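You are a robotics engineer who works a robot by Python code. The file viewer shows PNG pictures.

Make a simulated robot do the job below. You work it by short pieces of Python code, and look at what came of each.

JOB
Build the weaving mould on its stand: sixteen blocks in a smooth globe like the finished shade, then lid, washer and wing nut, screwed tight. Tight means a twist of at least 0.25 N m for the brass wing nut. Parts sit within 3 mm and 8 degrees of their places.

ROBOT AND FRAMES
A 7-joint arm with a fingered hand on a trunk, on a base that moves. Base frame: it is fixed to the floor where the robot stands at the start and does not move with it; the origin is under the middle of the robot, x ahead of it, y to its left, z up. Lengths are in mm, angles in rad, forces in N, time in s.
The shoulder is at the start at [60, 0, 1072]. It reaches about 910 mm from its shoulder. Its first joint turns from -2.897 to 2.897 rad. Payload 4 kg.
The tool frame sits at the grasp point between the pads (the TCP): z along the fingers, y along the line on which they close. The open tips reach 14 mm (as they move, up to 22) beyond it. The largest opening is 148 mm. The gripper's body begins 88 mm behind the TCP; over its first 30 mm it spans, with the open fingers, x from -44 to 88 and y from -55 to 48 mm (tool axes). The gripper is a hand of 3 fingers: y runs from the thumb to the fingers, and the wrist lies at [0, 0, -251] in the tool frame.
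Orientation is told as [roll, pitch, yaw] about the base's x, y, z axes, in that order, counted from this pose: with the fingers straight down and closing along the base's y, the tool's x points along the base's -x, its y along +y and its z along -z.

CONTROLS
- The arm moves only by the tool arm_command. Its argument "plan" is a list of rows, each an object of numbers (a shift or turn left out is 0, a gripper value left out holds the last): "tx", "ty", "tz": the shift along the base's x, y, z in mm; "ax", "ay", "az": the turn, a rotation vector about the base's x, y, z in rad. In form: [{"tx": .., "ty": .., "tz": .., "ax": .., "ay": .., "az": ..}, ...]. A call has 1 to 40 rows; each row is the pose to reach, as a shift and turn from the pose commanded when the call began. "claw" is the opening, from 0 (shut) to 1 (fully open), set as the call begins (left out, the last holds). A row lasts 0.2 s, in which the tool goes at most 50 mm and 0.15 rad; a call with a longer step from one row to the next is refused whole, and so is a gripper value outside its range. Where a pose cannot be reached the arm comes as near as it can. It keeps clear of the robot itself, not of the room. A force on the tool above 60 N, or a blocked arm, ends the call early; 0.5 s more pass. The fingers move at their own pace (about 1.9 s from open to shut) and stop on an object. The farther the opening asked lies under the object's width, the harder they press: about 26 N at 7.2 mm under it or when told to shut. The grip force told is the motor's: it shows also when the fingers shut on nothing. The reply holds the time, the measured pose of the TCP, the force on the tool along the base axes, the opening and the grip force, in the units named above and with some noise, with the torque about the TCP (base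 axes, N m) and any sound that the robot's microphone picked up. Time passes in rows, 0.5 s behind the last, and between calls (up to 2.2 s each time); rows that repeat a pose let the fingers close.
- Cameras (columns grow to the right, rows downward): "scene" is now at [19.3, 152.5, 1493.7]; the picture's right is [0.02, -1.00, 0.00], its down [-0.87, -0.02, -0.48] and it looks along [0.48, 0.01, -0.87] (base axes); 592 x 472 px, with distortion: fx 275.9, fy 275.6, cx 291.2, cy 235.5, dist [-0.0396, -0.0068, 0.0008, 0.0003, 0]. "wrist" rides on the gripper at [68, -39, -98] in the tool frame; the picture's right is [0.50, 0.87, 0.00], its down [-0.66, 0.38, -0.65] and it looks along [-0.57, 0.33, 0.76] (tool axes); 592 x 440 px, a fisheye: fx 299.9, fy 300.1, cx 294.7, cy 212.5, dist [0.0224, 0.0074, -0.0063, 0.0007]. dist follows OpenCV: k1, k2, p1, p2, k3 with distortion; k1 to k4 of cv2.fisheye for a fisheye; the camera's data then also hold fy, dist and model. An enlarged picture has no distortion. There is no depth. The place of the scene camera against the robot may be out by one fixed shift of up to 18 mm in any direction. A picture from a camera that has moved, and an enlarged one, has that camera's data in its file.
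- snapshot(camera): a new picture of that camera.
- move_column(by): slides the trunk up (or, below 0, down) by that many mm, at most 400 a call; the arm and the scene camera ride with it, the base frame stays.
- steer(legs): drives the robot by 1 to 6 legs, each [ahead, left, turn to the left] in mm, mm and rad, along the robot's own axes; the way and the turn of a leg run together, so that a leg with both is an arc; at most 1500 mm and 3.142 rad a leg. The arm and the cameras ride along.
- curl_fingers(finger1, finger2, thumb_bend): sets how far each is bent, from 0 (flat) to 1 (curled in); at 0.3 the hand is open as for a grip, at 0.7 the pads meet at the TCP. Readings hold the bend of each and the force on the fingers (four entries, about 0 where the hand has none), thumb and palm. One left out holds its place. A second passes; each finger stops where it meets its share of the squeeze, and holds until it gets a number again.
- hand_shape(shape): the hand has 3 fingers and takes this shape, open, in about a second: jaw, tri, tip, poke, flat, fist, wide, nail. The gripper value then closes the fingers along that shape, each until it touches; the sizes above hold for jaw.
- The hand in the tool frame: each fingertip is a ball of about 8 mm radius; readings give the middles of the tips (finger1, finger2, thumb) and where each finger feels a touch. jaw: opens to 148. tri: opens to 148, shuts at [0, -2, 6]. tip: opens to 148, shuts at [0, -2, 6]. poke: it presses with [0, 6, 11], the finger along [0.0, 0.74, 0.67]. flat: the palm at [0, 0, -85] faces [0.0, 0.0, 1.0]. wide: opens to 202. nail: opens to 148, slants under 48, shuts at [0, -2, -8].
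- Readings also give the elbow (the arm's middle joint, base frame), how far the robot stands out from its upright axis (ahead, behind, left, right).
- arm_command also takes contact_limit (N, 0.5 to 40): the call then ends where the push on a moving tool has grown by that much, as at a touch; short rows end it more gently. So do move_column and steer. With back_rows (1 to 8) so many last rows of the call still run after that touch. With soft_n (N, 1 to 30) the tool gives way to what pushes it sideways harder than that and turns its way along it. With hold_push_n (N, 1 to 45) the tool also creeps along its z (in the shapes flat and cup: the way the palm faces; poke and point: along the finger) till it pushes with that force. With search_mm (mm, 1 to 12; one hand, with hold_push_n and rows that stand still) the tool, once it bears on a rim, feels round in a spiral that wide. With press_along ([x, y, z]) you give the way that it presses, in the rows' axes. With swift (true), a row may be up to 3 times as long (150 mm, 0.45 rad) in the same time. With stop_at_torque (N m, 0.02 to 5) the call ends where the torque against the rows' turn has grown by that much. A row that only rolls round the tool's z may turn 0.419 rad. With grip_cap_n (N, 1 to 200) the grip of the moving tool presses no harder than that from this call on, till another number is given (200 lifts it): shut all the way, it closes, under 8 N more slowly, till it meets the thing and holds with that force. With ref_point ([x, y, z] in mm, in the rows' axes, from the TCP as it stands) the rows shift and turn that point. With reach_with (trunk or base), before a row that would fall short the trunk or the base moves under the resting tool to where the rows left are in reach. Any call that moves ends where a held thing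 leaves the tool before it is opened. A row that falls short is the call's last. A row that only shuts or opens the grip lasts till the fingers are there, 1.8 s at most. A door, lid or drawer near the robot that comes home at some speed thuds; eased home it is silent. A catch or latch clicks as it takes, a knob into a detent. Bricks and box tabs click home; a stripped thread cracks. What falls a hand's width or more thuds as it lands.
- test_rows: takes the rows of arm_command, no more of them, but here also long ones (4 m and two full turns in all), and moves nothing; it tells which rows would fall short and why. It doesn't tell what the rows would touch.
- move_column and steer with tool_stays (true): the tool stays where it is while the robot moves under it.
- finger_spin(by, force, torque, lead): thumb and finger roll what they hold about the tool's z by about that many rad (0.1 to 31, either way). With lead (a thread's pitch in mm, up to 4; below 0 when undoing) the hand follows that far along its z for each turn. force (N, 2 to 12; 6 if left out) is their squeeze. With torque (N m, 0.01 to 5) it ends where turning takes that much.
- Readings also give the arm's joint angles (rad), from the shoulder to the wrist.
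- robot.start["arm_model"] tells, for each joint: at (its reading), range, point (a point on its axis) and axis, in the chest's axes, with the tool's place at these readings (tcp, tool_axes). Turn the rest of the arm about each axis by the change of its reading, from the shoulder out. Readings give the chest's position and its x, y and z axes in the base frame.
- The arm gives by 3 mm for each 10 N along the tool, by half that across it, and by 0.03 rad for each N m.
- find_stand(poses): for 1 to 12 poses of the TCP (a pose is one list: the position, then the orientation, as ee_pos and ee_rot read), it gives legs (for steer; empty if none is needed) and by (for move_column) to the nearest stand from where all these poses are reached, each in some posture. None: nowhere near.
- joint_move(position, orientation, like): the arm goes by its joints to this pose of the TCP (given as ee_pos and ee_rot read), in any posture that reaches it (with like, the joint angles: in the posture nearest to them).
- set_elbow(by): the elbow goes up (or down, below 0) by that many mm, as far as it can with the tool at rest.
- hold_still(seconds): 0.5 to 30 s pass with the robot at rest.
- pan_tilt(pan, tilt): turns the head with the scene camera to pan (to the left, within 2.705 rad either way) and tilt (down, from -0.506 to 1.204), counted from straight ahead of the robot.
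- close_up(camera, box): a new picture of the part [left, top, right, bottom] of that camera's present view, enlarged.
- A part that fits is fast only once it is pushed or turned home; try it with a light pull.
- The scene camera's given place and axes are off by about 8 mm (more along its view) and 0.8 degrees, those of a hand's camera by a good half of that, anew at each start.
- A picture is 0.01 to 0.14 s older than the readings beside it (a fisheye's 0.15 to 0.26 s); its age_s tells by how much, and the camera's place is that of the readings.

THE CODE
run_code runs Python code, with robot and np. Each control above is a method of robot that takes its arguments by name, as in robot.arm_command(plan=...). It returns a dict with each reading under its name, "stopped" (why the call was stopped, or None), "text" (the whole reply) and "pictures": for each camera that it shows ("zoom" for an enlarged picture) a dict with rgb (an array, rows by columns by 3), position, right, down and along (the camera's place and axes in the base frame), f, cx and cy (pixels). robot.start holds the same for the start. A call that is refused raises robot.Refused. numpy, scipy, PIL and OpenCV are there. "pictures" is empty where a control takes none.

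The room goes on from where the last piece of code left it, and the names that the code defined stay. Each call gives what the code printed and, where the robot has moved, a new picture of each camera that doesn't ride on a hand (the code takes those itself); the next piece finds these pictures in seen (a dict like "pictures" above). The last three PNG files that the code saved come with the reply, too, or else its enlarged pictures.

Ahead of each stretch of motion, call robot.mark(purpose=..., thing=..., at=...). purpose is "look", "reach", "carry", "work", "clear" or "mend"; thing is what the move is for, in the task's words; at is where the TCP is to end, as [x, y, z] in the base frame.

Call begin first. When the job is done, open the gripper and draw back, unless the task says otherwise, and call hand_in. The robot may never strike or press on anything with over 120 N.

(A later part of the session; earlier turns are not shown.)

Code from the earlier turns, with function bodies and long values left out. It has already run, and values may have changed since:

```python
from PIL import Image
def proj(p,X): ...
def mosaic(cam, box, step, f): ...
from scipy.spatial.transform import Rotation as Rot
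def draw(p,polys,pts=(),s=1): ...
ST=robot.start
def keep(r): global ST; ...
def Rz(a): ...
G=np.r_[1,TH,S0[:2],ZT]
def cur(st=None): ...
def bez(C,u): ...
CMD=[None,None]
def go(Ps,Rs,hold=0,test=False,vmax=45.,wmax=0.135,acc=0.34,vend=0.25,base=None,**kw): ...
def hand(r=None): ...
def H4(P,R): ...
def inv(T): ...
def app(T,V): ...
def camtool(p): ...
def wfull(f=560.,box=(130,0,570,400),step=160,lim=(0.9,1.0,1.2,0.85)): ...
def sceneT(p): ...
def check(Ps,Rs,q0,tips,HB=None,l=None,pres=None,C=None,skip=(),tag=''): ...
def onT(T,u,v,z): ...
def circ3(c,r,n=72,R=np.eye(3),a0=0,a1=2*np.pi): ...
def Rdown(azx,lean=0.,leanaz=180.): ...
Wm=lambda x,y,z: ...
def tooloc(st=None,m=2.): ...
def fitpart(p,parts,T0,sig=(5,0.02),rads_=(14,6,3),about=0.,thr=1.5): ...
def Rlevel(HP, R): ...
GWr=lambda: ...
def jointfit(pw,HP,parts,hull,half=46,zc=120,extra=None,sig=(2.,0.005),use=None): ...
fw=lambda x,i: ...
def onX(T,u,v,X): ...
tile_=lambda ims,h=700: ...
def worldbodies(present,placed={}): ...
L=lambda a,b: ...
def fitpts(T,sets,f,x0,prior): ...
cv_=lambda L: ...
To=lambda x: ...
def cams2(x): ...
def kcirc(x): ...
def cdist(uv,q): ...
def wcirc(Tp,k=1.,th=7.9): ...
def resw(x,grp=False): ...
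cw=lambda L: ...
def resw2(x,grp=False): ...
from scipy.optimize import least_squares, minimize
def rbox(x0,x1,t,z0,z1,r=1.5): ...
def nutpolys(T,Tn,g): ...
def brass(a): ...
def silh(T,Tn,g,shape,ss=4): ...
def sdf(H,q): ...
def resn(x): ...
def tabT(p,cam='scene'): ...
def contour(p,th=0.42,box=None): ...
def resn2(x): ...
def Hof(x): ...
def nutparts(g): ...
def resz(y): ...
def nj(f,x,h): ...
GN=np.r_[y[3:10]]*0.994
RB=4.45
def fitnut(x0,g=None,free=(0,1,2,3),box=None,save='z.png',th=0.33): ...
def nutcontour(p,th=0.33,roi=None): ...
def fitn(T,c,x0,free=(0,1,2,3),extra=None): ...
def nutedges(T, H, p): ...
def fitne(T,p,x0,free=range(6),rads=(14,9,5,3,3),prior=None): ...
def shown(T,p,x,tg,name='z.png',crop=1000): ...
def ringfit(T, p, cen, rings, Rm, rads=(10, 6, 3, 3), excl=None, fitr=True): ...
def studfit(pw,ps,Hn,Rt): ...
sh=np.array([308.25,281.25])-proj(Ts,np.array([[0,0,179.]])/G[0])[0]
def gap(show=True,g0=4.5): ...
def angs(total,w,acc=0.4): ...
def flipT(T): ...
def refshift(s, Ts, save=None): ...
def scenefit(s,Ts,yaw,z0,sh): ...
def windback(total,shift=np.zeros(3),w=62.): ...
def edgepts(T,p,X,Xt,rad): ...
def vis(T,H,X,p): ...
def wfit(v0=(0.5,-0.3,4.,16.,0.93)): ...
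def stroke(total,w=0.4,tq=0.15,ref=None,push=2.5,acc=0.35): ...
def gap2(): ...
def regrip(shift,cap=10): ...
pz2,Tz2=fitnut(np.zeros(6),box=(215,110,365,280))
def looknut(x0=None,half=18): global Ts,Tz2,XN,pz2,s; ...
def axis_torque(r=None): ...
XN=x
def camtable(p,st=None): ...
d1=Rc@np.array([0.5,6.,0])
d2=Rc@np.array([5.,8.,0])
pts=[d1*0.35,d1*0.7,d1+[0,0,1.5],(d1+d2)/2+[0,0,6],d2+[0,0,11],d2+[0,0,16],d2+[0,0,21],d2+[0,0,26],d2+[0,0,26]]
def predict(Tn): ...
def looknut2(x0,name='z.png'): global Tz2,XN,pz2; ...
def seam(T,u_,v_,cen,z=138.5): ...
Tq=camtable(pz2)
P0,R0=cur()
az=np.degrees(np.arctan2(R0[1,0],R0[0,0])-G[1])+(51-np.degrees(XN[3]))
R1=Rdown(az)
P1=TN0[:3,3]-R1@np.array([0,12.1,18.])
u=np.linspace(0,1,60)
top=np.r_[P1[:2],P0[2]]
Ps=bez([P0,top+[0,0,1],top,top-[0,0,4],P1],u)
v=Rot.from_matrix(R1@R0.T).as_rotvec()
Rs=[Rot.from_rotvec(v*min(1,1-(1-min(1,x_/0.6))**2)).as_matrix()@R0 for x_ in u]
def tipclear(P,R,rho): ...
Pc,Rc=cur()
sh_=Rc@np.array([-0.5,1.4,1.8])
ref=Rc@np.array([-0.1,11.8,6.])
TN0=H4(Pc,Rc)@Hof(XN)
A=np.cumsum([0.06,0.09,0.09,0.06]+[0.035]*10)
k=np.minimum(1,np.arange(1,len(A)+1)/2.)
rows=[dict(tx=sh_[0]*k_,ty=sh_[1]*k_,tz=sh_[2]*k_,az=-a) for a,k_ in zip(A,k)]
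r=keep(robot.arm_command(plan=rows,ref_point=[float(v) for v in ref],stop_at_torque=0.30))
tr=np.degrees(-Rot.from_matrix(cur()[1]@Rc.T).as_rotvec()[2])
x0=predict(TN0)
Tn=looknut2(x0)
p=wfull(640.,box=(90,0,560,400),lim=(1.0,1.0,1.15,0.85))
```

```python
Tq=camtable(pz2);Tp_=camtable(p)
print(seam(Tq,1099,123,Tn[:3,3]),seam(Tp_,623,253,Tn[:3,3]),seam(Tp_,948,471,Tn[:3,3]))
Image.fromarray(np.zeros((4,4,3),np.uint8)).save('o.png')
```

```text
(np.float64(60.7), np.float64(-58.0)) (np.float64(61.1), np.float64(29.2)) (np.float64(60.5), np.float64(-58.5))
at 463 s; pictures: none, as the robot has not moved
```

```python
Pc,Rc=cur();ref=Rc@np.array([XN[0],XN[1],6.]);TN0=H4(Pc,Rc)@Hof(XN)
A=np.cumsum([0.02]*8);A=np.r_[A,A[-1],A[-1]]
r=keep(robot.arm_command(plan=[dict(az=-a) for a in A],ref_point=[float(v) for v in ref],stop_at_torque=0.08));print(r['text'])
tr=np.degrees(-Rot.from_matrix(cur()[1]@Rc.T).as_rotvec()[2]);print('turned',tr)
x0=XN.copy();x0[3]-=np.radians(1.5);Tn=looknut2(x0);print('axis torque',axis_torque())
p=wfull(640.,box=(90,0,560,400),lim=(1.0,1.0,1.15,0.85));Image.fromarray(p['rgb']).save('w.png')
```

```text
time_s: 465.6
ee_pos: [620.1, 97.8, 947.9]
ee_rot: [0.001, 0.002, 3.019]
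wrist_force: [-0.5, 0.1, -0.9]
mean force: [0.87, 0.49, -1.81]
moment: [0.04, 0.0, 0.37]
width: 32.7
grip_force: 0.2
shape: jaw
bend: [0.61, 0.61, 0.61]
finger forces: [7.4, 7.2, 0.0, 0.0, 0.1, 0.1]
fingertips: [[20.8, 11.3, 6.1], [-21.5, 12.1, 6.0], [0.7, -24.6, 6.1]]
touch: [[24.3, 19.0, 9.2], [-19.1, 6.8, 6.5], -]
joint angles: [-1.293, 0.646, -0.852, 1.677, 0.538, 1.068, 2.244]
elbow: [373.3, -71.3, 1323.4]
joints allow a turn about the tool's z of: [1.047, -6.283]
trunk travel left (down, up): [-506.0, 84.0]
robot x, y, heading: [287.2, -310.9, 0.276]
stands out: [538.0, 345.0, 369.0, 314.0]
chest position: [287.6, -310.4, 1070.8]
chest axes: [[0.9628, 0.2701, -0.0002], [-0.2701, 0.9628, -0.0003], [0.0001, 0.0003, 1.0]]
head pan, tilt: [0.019, 1.065]
turned 8.89128161634278
nut in tool [-0.11 12.56 16.27] [22.73  0.09 -0.35] 0.48 195
nut on table [ 23.69   3.35 170.66] 134.51838839098332
axis torque 0.376
at 466 s; pictures: scene, z.png, w.png
```

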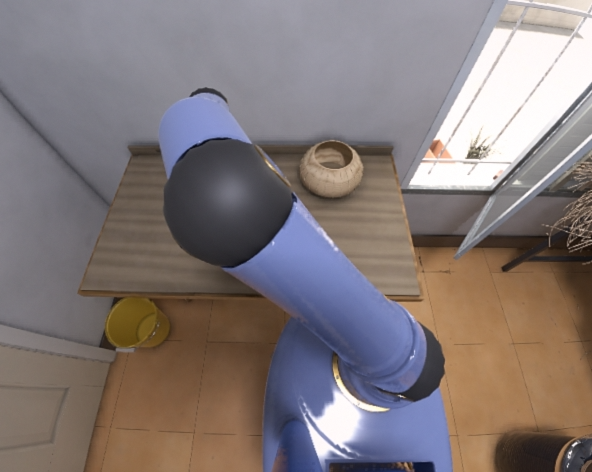

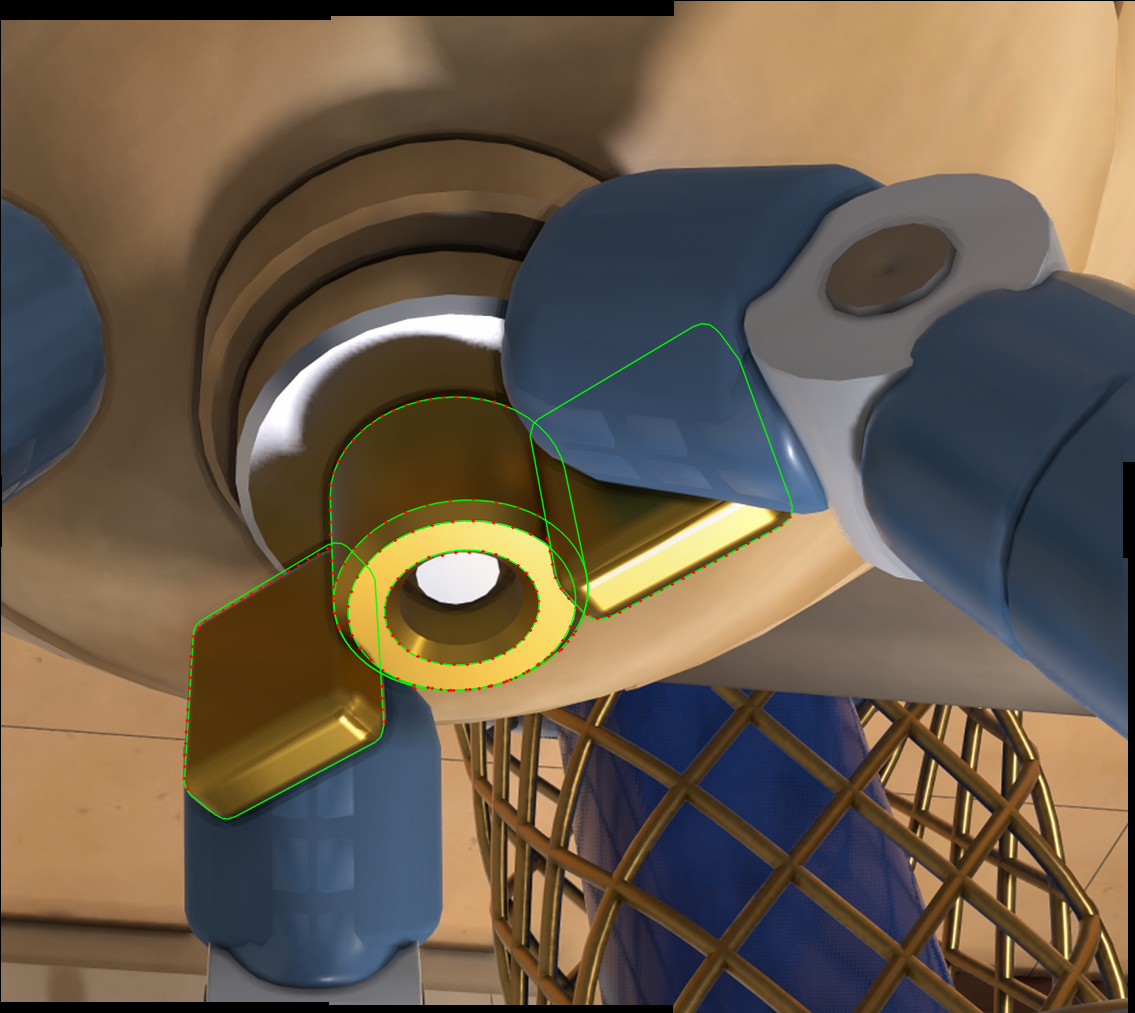

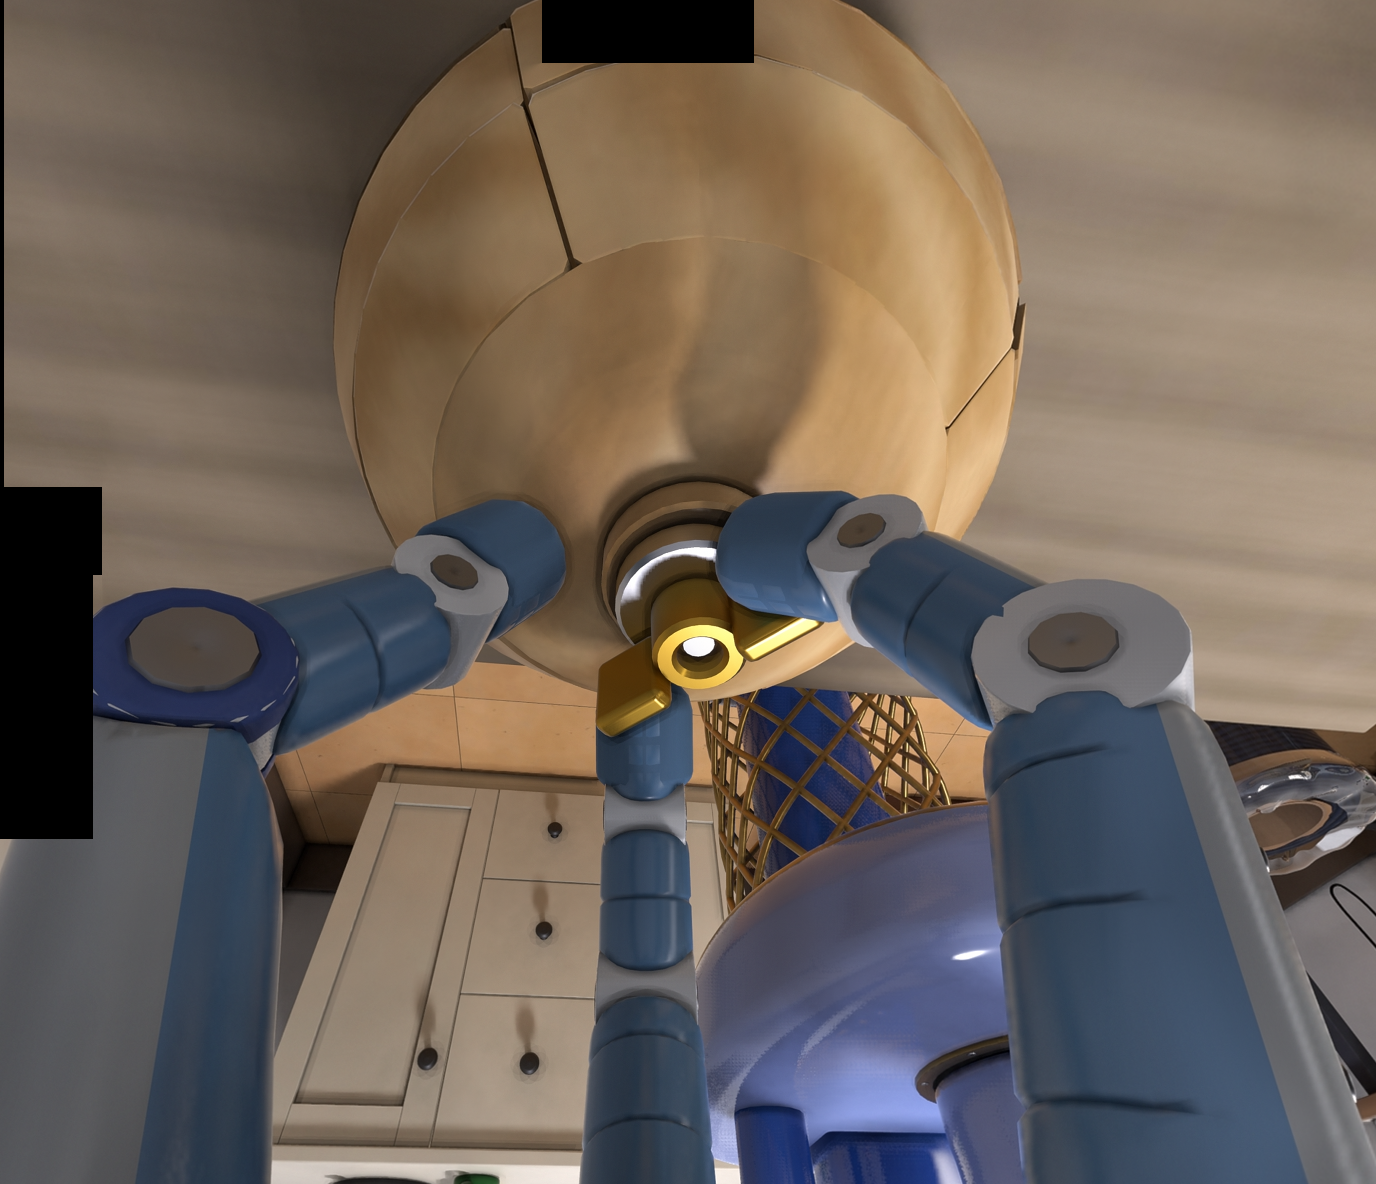

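```python
print(ST['time_s'],ST['ee_pos'],ST['ee_rot'],ST['moment'],ST['finger forces'])
Tp_=camtable(p)
print(seam(Tp_,573,266,Tn[:3,3]),seam(Tp_,946,431,Tn[:3,3]))
Tn=looknut2(XN)
```

```text
465.6 [620.1, 97.8, 947.9] [0.001, 0.002, 3.019] [0.04, 0.0, 0.37] [7.4, 7.2, 0.0, 0.0, 0.1, 0.1]
(np.float64(60.9), np.float64(29.3)) (np.float64(61.0), np.float64(-59.5))
nut in tool [-0.11 12.56 16.27] [22.73  0.08 -0.35] 0.44 195
nut on table [ 23.69   3.35 170.67] 134.51780562679616
at 466 s; pictures: z.png
```

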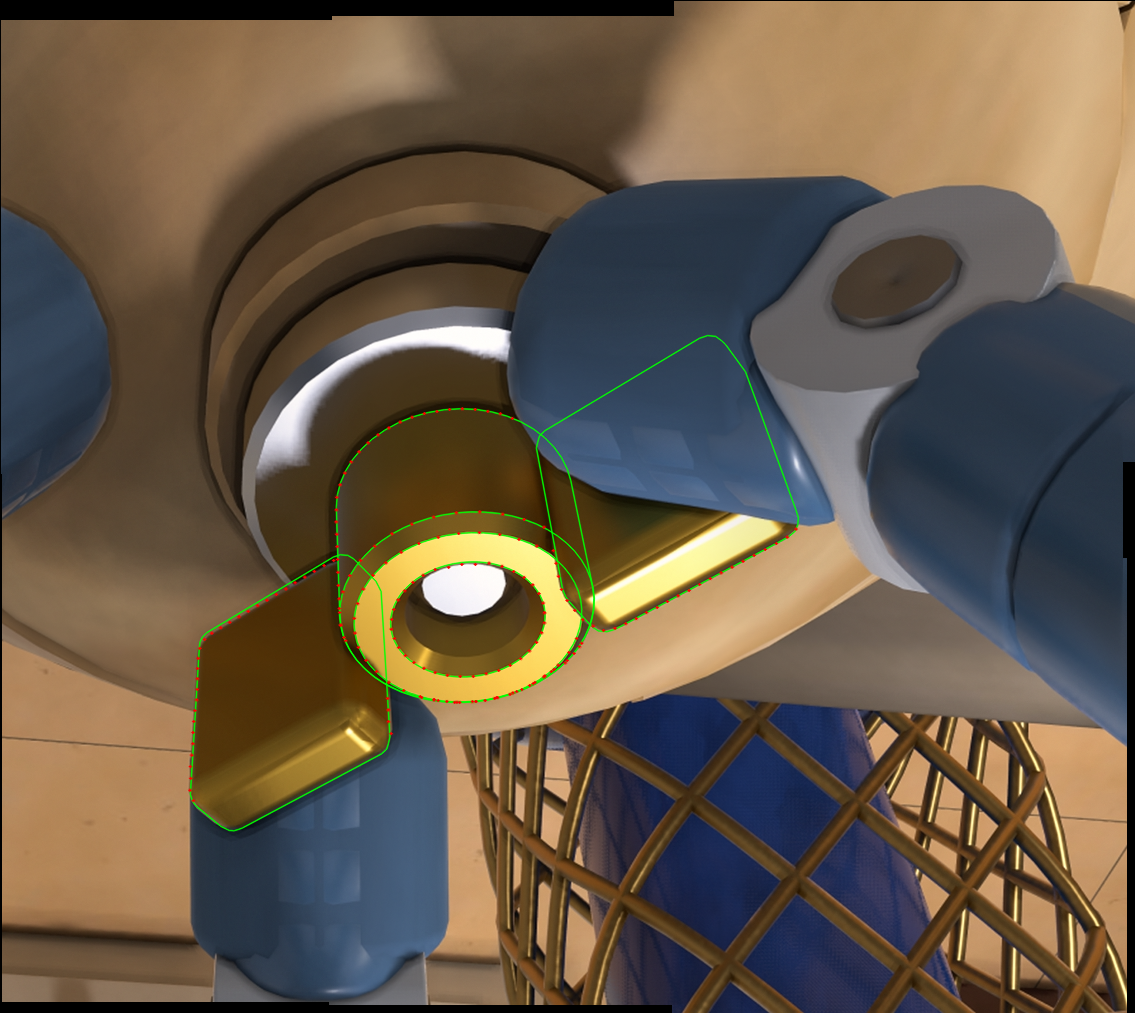

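```python
Pc,Rc=cur();ref=Rc@np.array([XN[0],XN[1],6.]);TN0=H4(Pc,Rc)@Hof(XN)
Pend=Wm(-30,-340,270)
robot.mark(purpose='clear',thing='wing nut',at=list(Pend))
rows=[dict(az=a,tz=z) for a,z in[(0.08,0),(0.2,0),(0.3,1),(0.36,5),(0.38,10),(0.38,15),(0.38,20),(0.38,25),(0.38,30)]]
r=keep(robot.arm_command(plan=rows,ref_point=[float(v) for v in ref],claw=32/148 if False else None) if False else robot.arm_command(plan=rows,ref_point=[float(v) for v in ref]))
print(r['stopped'],r['time_s'],r['ee_pos'],r['wrist_force'],r['moment'],r['finger forces'],{k:r[k] for k in r if 'sound' in k or 'heard' in k})
Tn=looknut2(predict(TN0))
p=wfull(640.,box=(90,0,560,400),lim=(1.0,1.0,1.15,0.85));Image.fromarray(p['rgb']).save('w.png')
CMD[:]=cur();P0,R0=CMD
u=np.linspace(0,1,80);Ps=bez([P0,P0+[0,0,50],P0*0.3+Pend*0.7+[0,0,25],Pend],u);Rs=[Rz(1.7*x_)@R0 for x_ in u]
check(Ps,Rs,np.array(ST['joint angles']),50.)
print(go(Ps,Rs,test=True))
```

```text
None 467.7 [614.6, 97.1, 977.5] [-0.1, 0.7, -0.1] [-0.03, -0.01, 0.02] [0.0, 0.0, 0.0, 0.0, 0.1, 0.0] {}
nut in tool [ 0.45 11.93 43.92] [43.1   0.18 -0.27] 0.45 193
nut on table [ 23.32   3.75 172.62] 135.18602382932139
 rows 15 ik 0.0 margin 0.42 q [-0.93 -0.12 -1.03  2.14 -0.11  1.06 -0.14] arm [('stud', 242), ('knob', 258), ('trunk', 354)]
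     [('stud', (28.9, 'h31', 0.0)), ('knob', (40.4, 'h31', 0.0)), ('lidon', (48.9, 'h31', 0.0)), ('N4s', (64.9, 'h31', 0.0)), ('F4s', (65.1, 'h15', 0.0))]
(15, 'every row is in reach\nfingertips at the last pose, as now bent (base frame): [[665.0, -235.0, 1025.0], [680.0, -273.0, 1025.0], [639.0, -268.0, 1025.0]]')
at 468 s; pictures: scene, z.png, w.png
```

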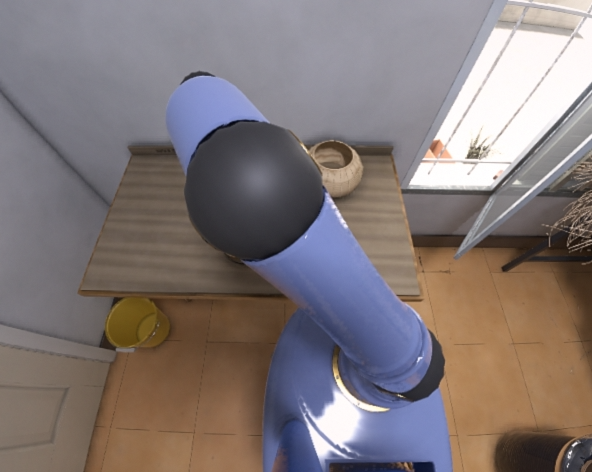

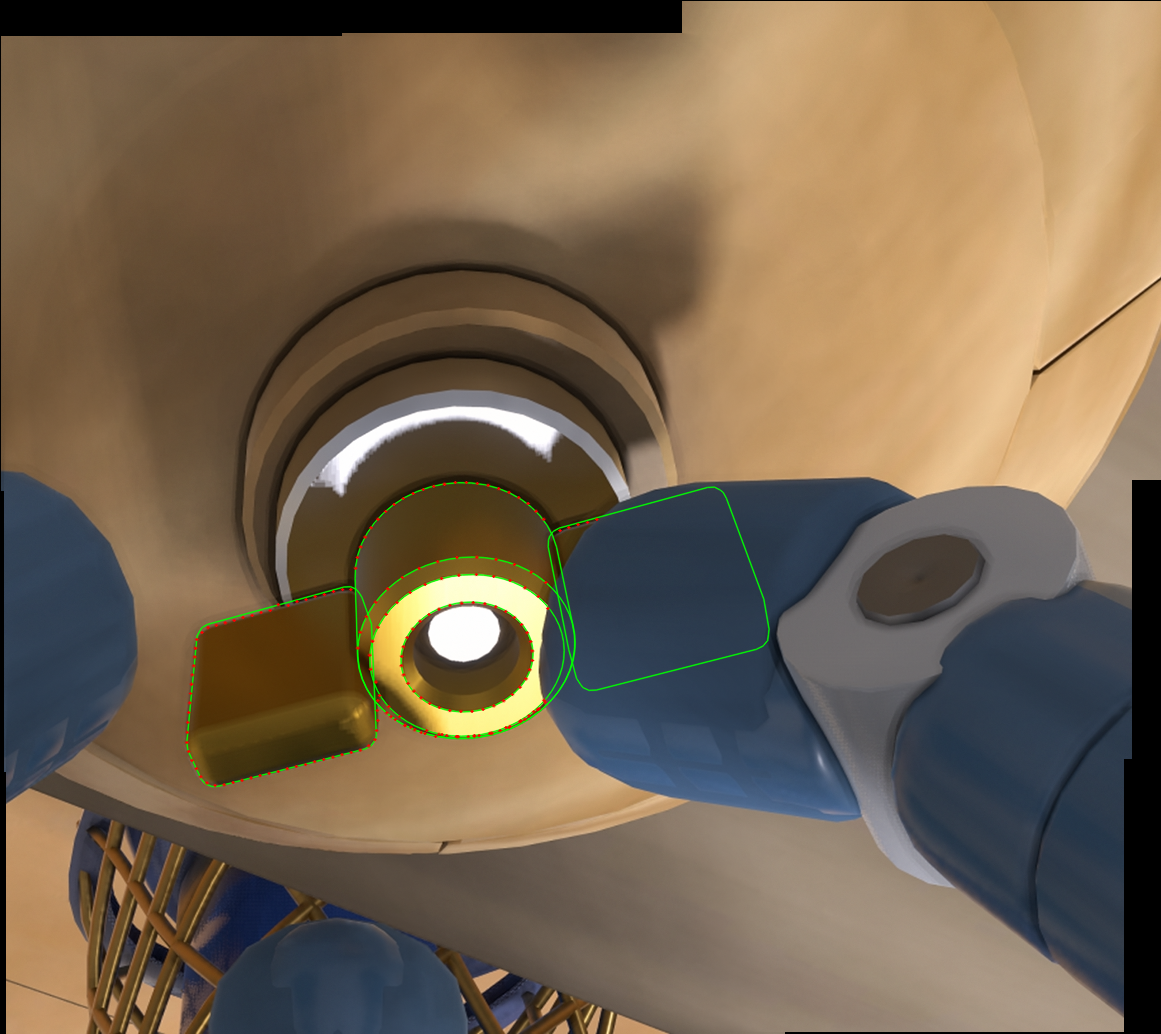

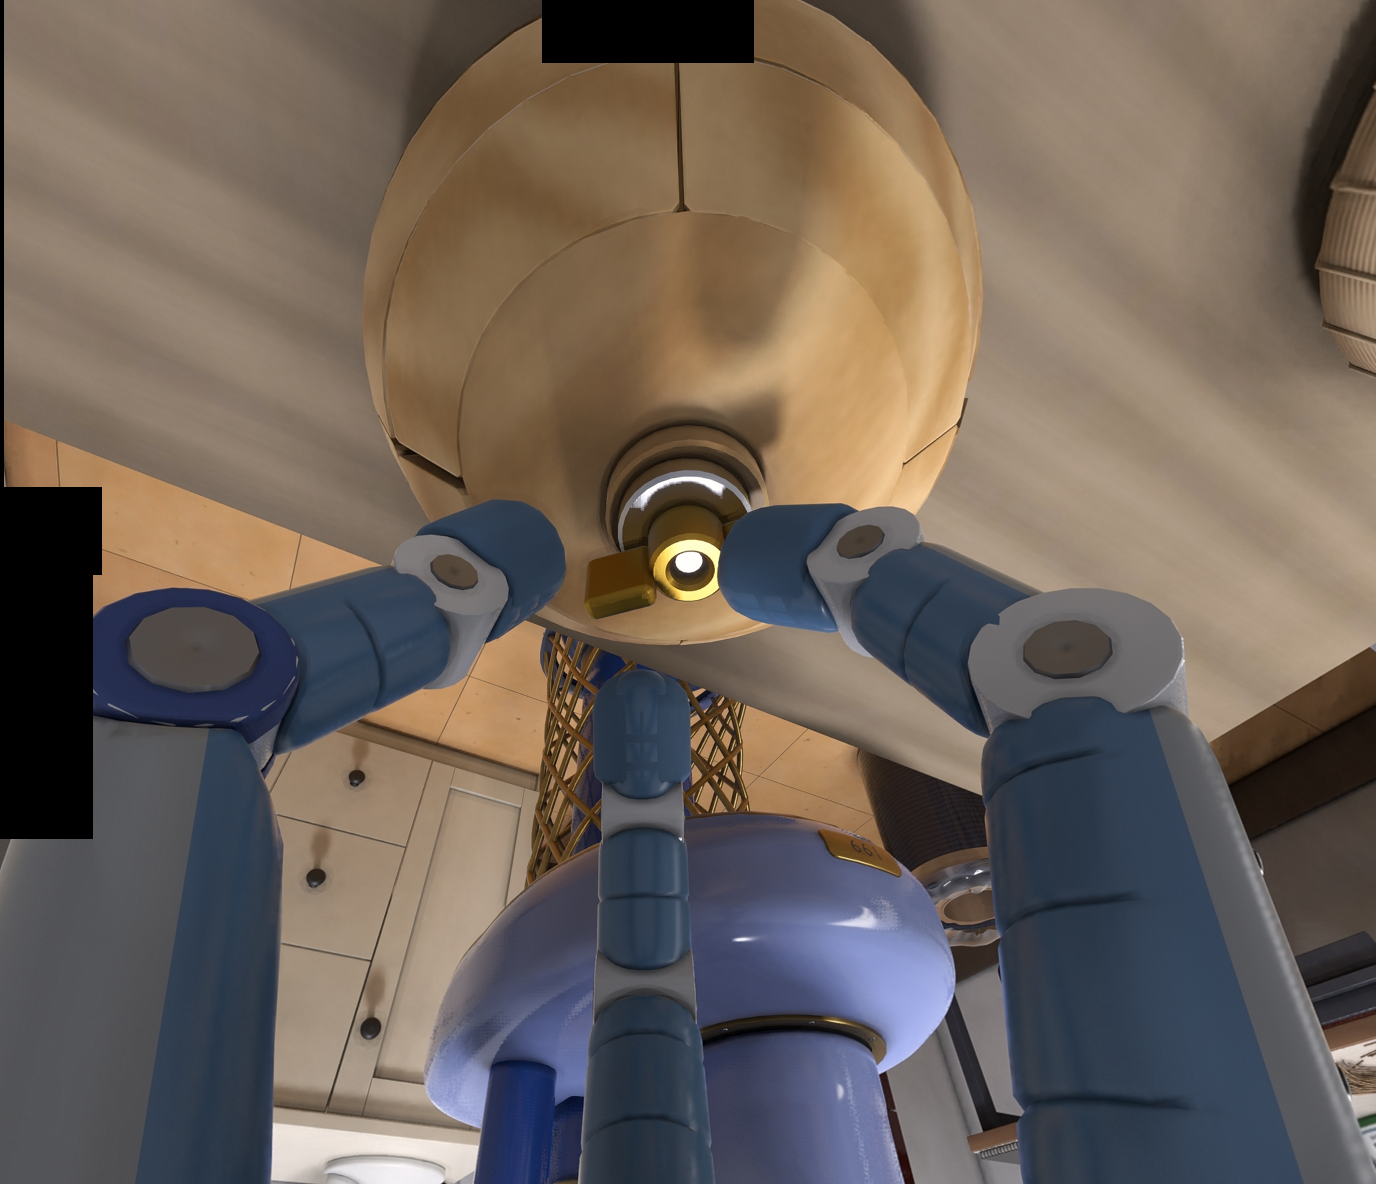

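```python
robot.mark(purpose='clear',thing='wing nut',at=list(Pend))
go(Ps,Rs,claw=1.0);hand()
pg=mosaic('scene',(200,182,296,278),40,3400.);PG=pg
Image.fromarray(pg['rgb']).save('g.png');print(pg['rgb'].shape)
pall=mosaic('scene',(70,120,440,360),130,1000.);Image.fromarray(pall['rgb']).save('s.png')
```

```text
rows 15 stopped None t 471.2 err [1.85 0.92 0.22] [-0.36 -0.02  0.23] F [-0.8, -0.6, -0.3] M [-0.01, 0.01, 0.02] q [-0.927, -0.105, -1.026, 2.138, -0.106, 1.063, -0.145] {}
{'width': 147.2, 'grip_force': 0.1, 'bend': [0.3, 0.3, 0.3], 'finger forces': [0.1, 0.0, 0.0, 0.1, 0.0, 0.0], 'fingertips': [[70.9, 41.0, 5.1], [-71.2, 40.6, 6.0], [0.3, -82.1, 6.1]]}
(1415, 1349, 3)
at 471 s; pictures: scene, g.png, s.png
```

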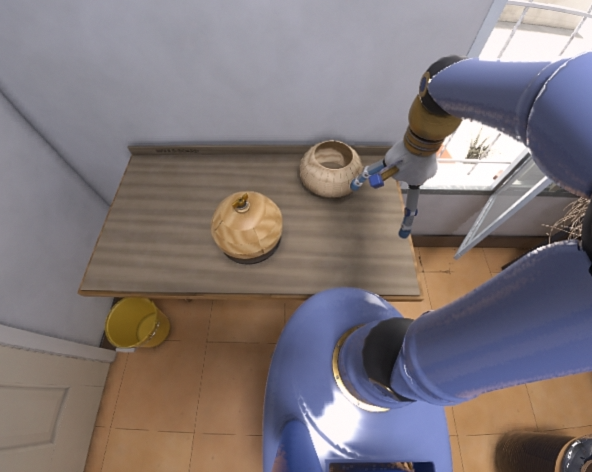

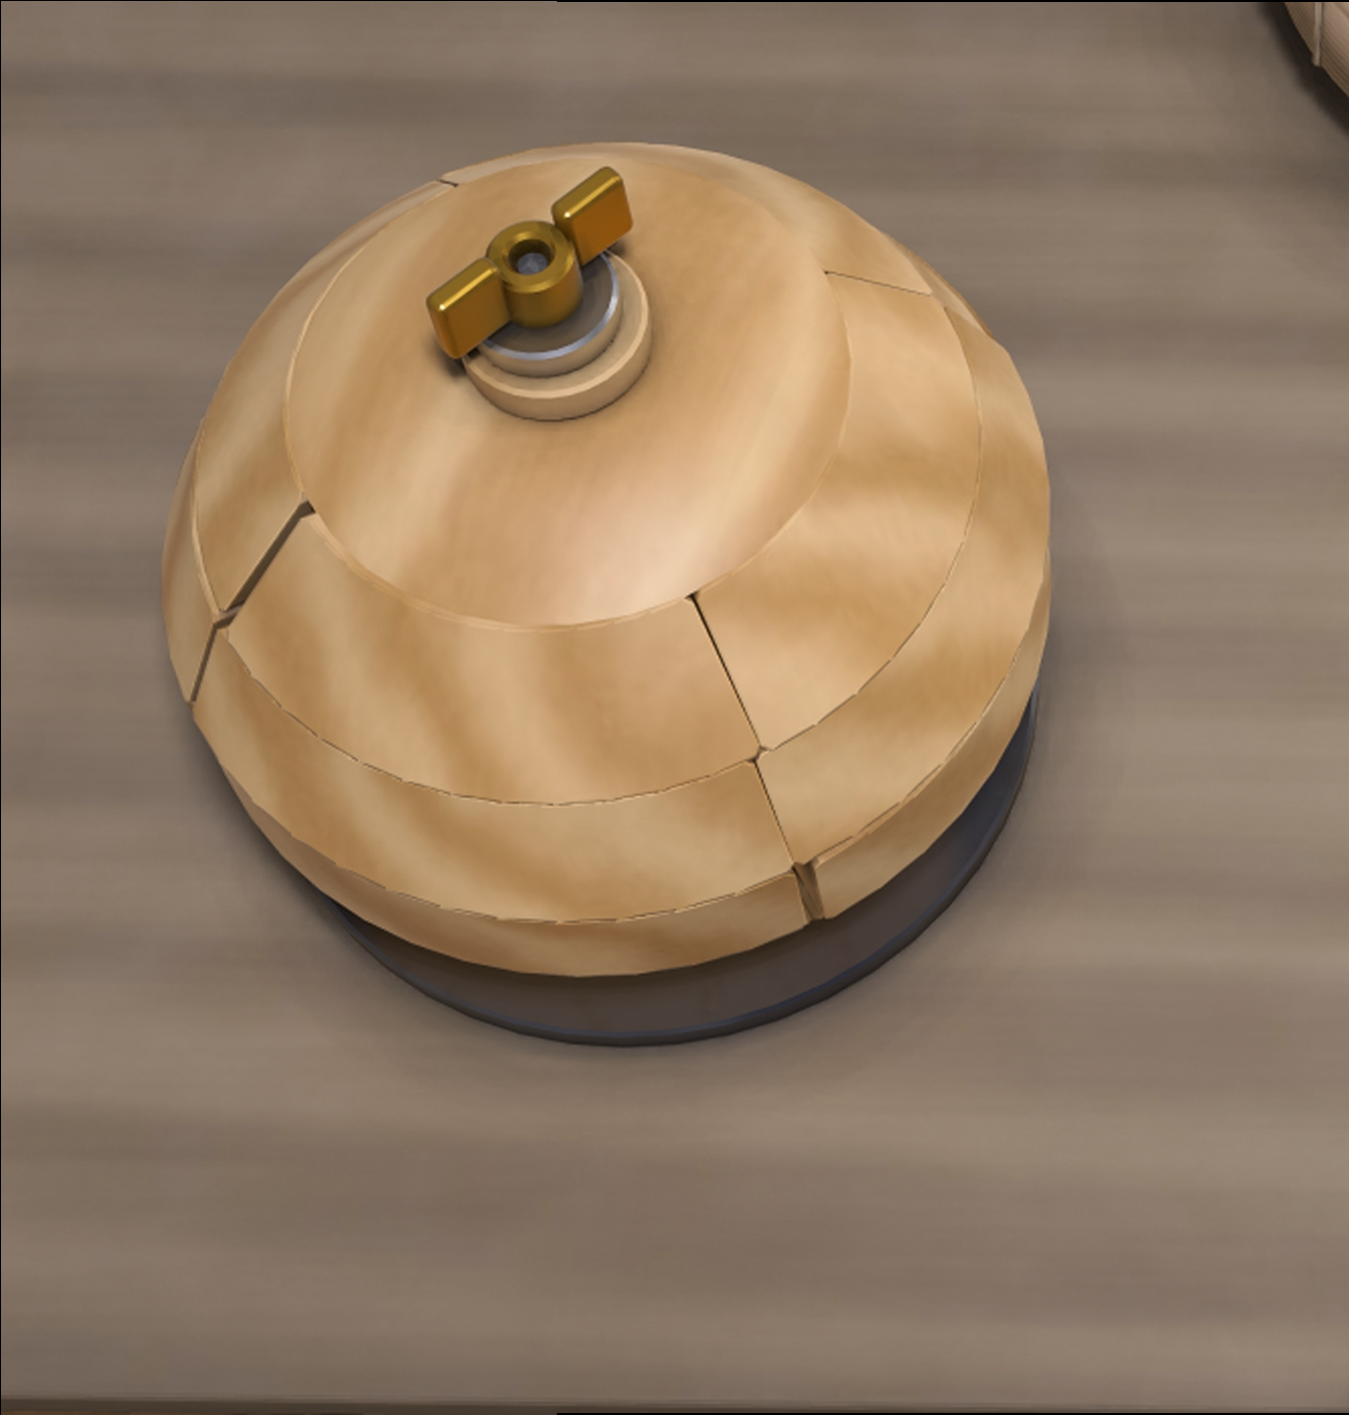

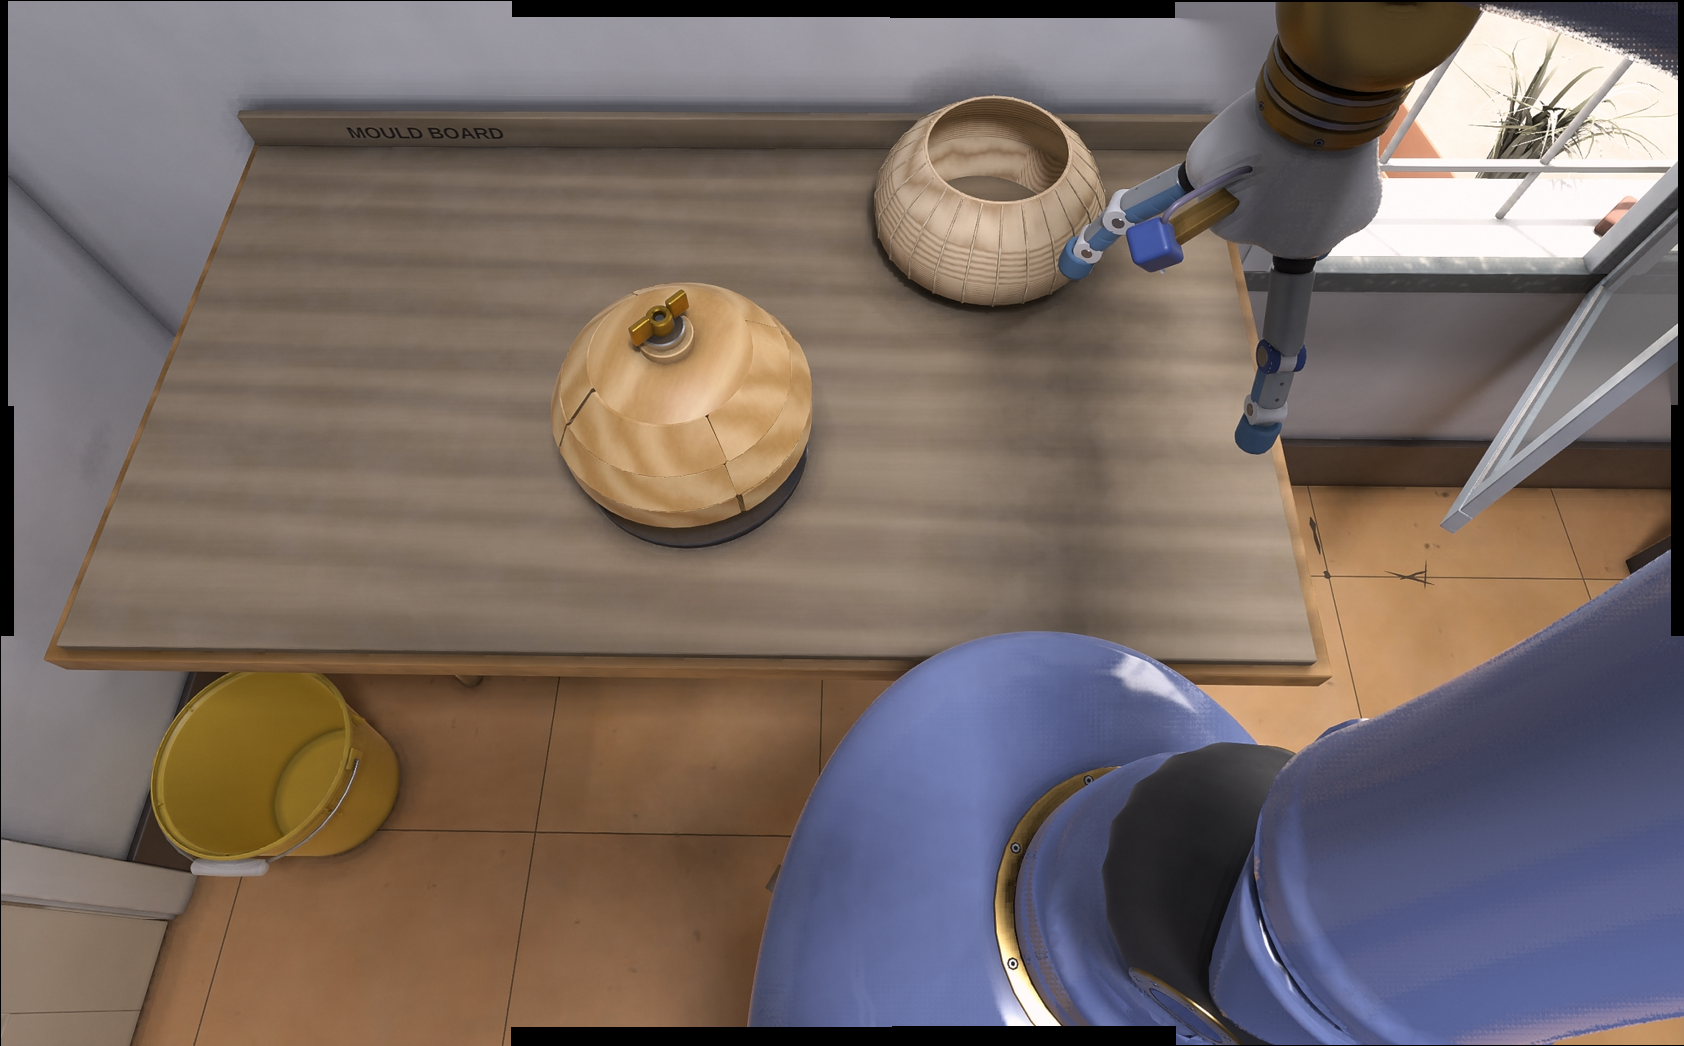

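```python
pold=mosaic('scene',(205,192,292,278),40,3600.);To=sceneT(pold);Tnw=sceneT(PG)
zs=[138.5,138.5,109,109,138.5,109,109,79.5,79.5,50,50,79.5,138.5,138.5]
old=[(298,568),(312,581),(222,708),(236,730),(742,573),(848,712),(840,722),(893,841),(915,826),(904,890),(922,880),(196,816),(352,205),(776,208)]
new=[(303,499),(314,514),(217,613),(227,632),(690,597),(765,749),(755,757),(793,872),(817,863),(807,925),(825,917),(190,701),(457,185),(826,272)]
Xo=np.array([onT(To,*q,z) for q,z in zip(old,zs)]);Xn_=np.array([onT(Tnw,*q,z) for q,z in zip(new,zs)])
f=lambda v:((Xo@Rz(v[2]).T+[v[0],v[1],0])-Xn_)[:,:2].ravel()
o=least_squares(f,[23,4,-0.26]);print('stand shift',o.x[:2],'turn',np.degrees(o.x[2]),'residual mm',np.linalg.norm(o.fun.reshape(-1,2),axis=1).round(1))
cx,cy=o.x[:2]
Cs=[circ3([cx,cy,z],r_,120) for z,r_ in((138.5,59.65),(161.1,19.8),(169.1,16.),(184,RB+1))]
T=dict(Tnw);T['cx']+=sh[0]*3400/3600;T['cy']+=sh[1]*3400/3600
Image.fromarray(draw(PG,[proj(T,X/G[0]) for X in Cs])[100:700,200:950]).resize((1500,1200),Image.BICUBIC).save('g.png')
print('elbow',(np.array(ST['elbow'])-G[2:5])@Rz(G[1]),'tcp',(cur()[0]-G[2:5])@Rz(G[1]))
```

```text
stand shift [25.6   3.43] turn -15.311079690631606 residual mm [0.2 0.7 1.3 0.2 0.6 0.5 0.6 0.8 0.9 0.6 0.6 0.5 0.7 0.3]
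elbow [-324.46 -322.63  646.82] tcp [ -27.97 -339.61  270.22]
at 471 s; pictures: g.png
```

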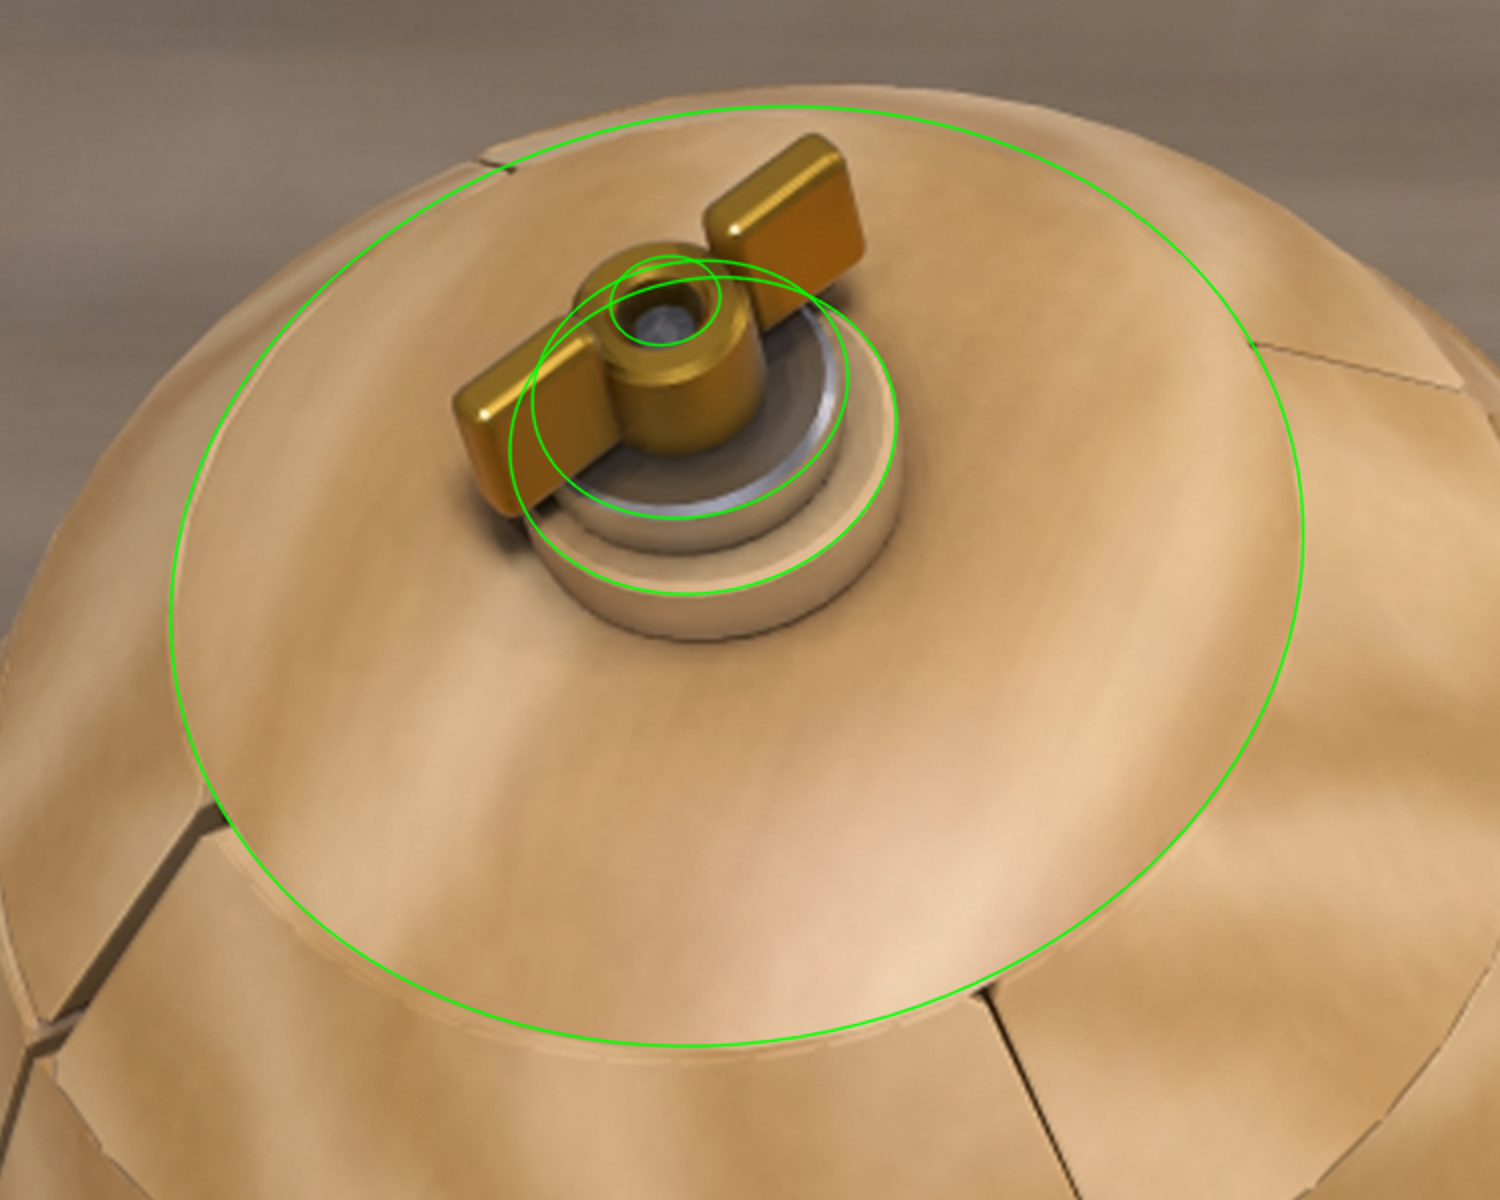

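Request:
hand_in()

```text
Handed in.
```

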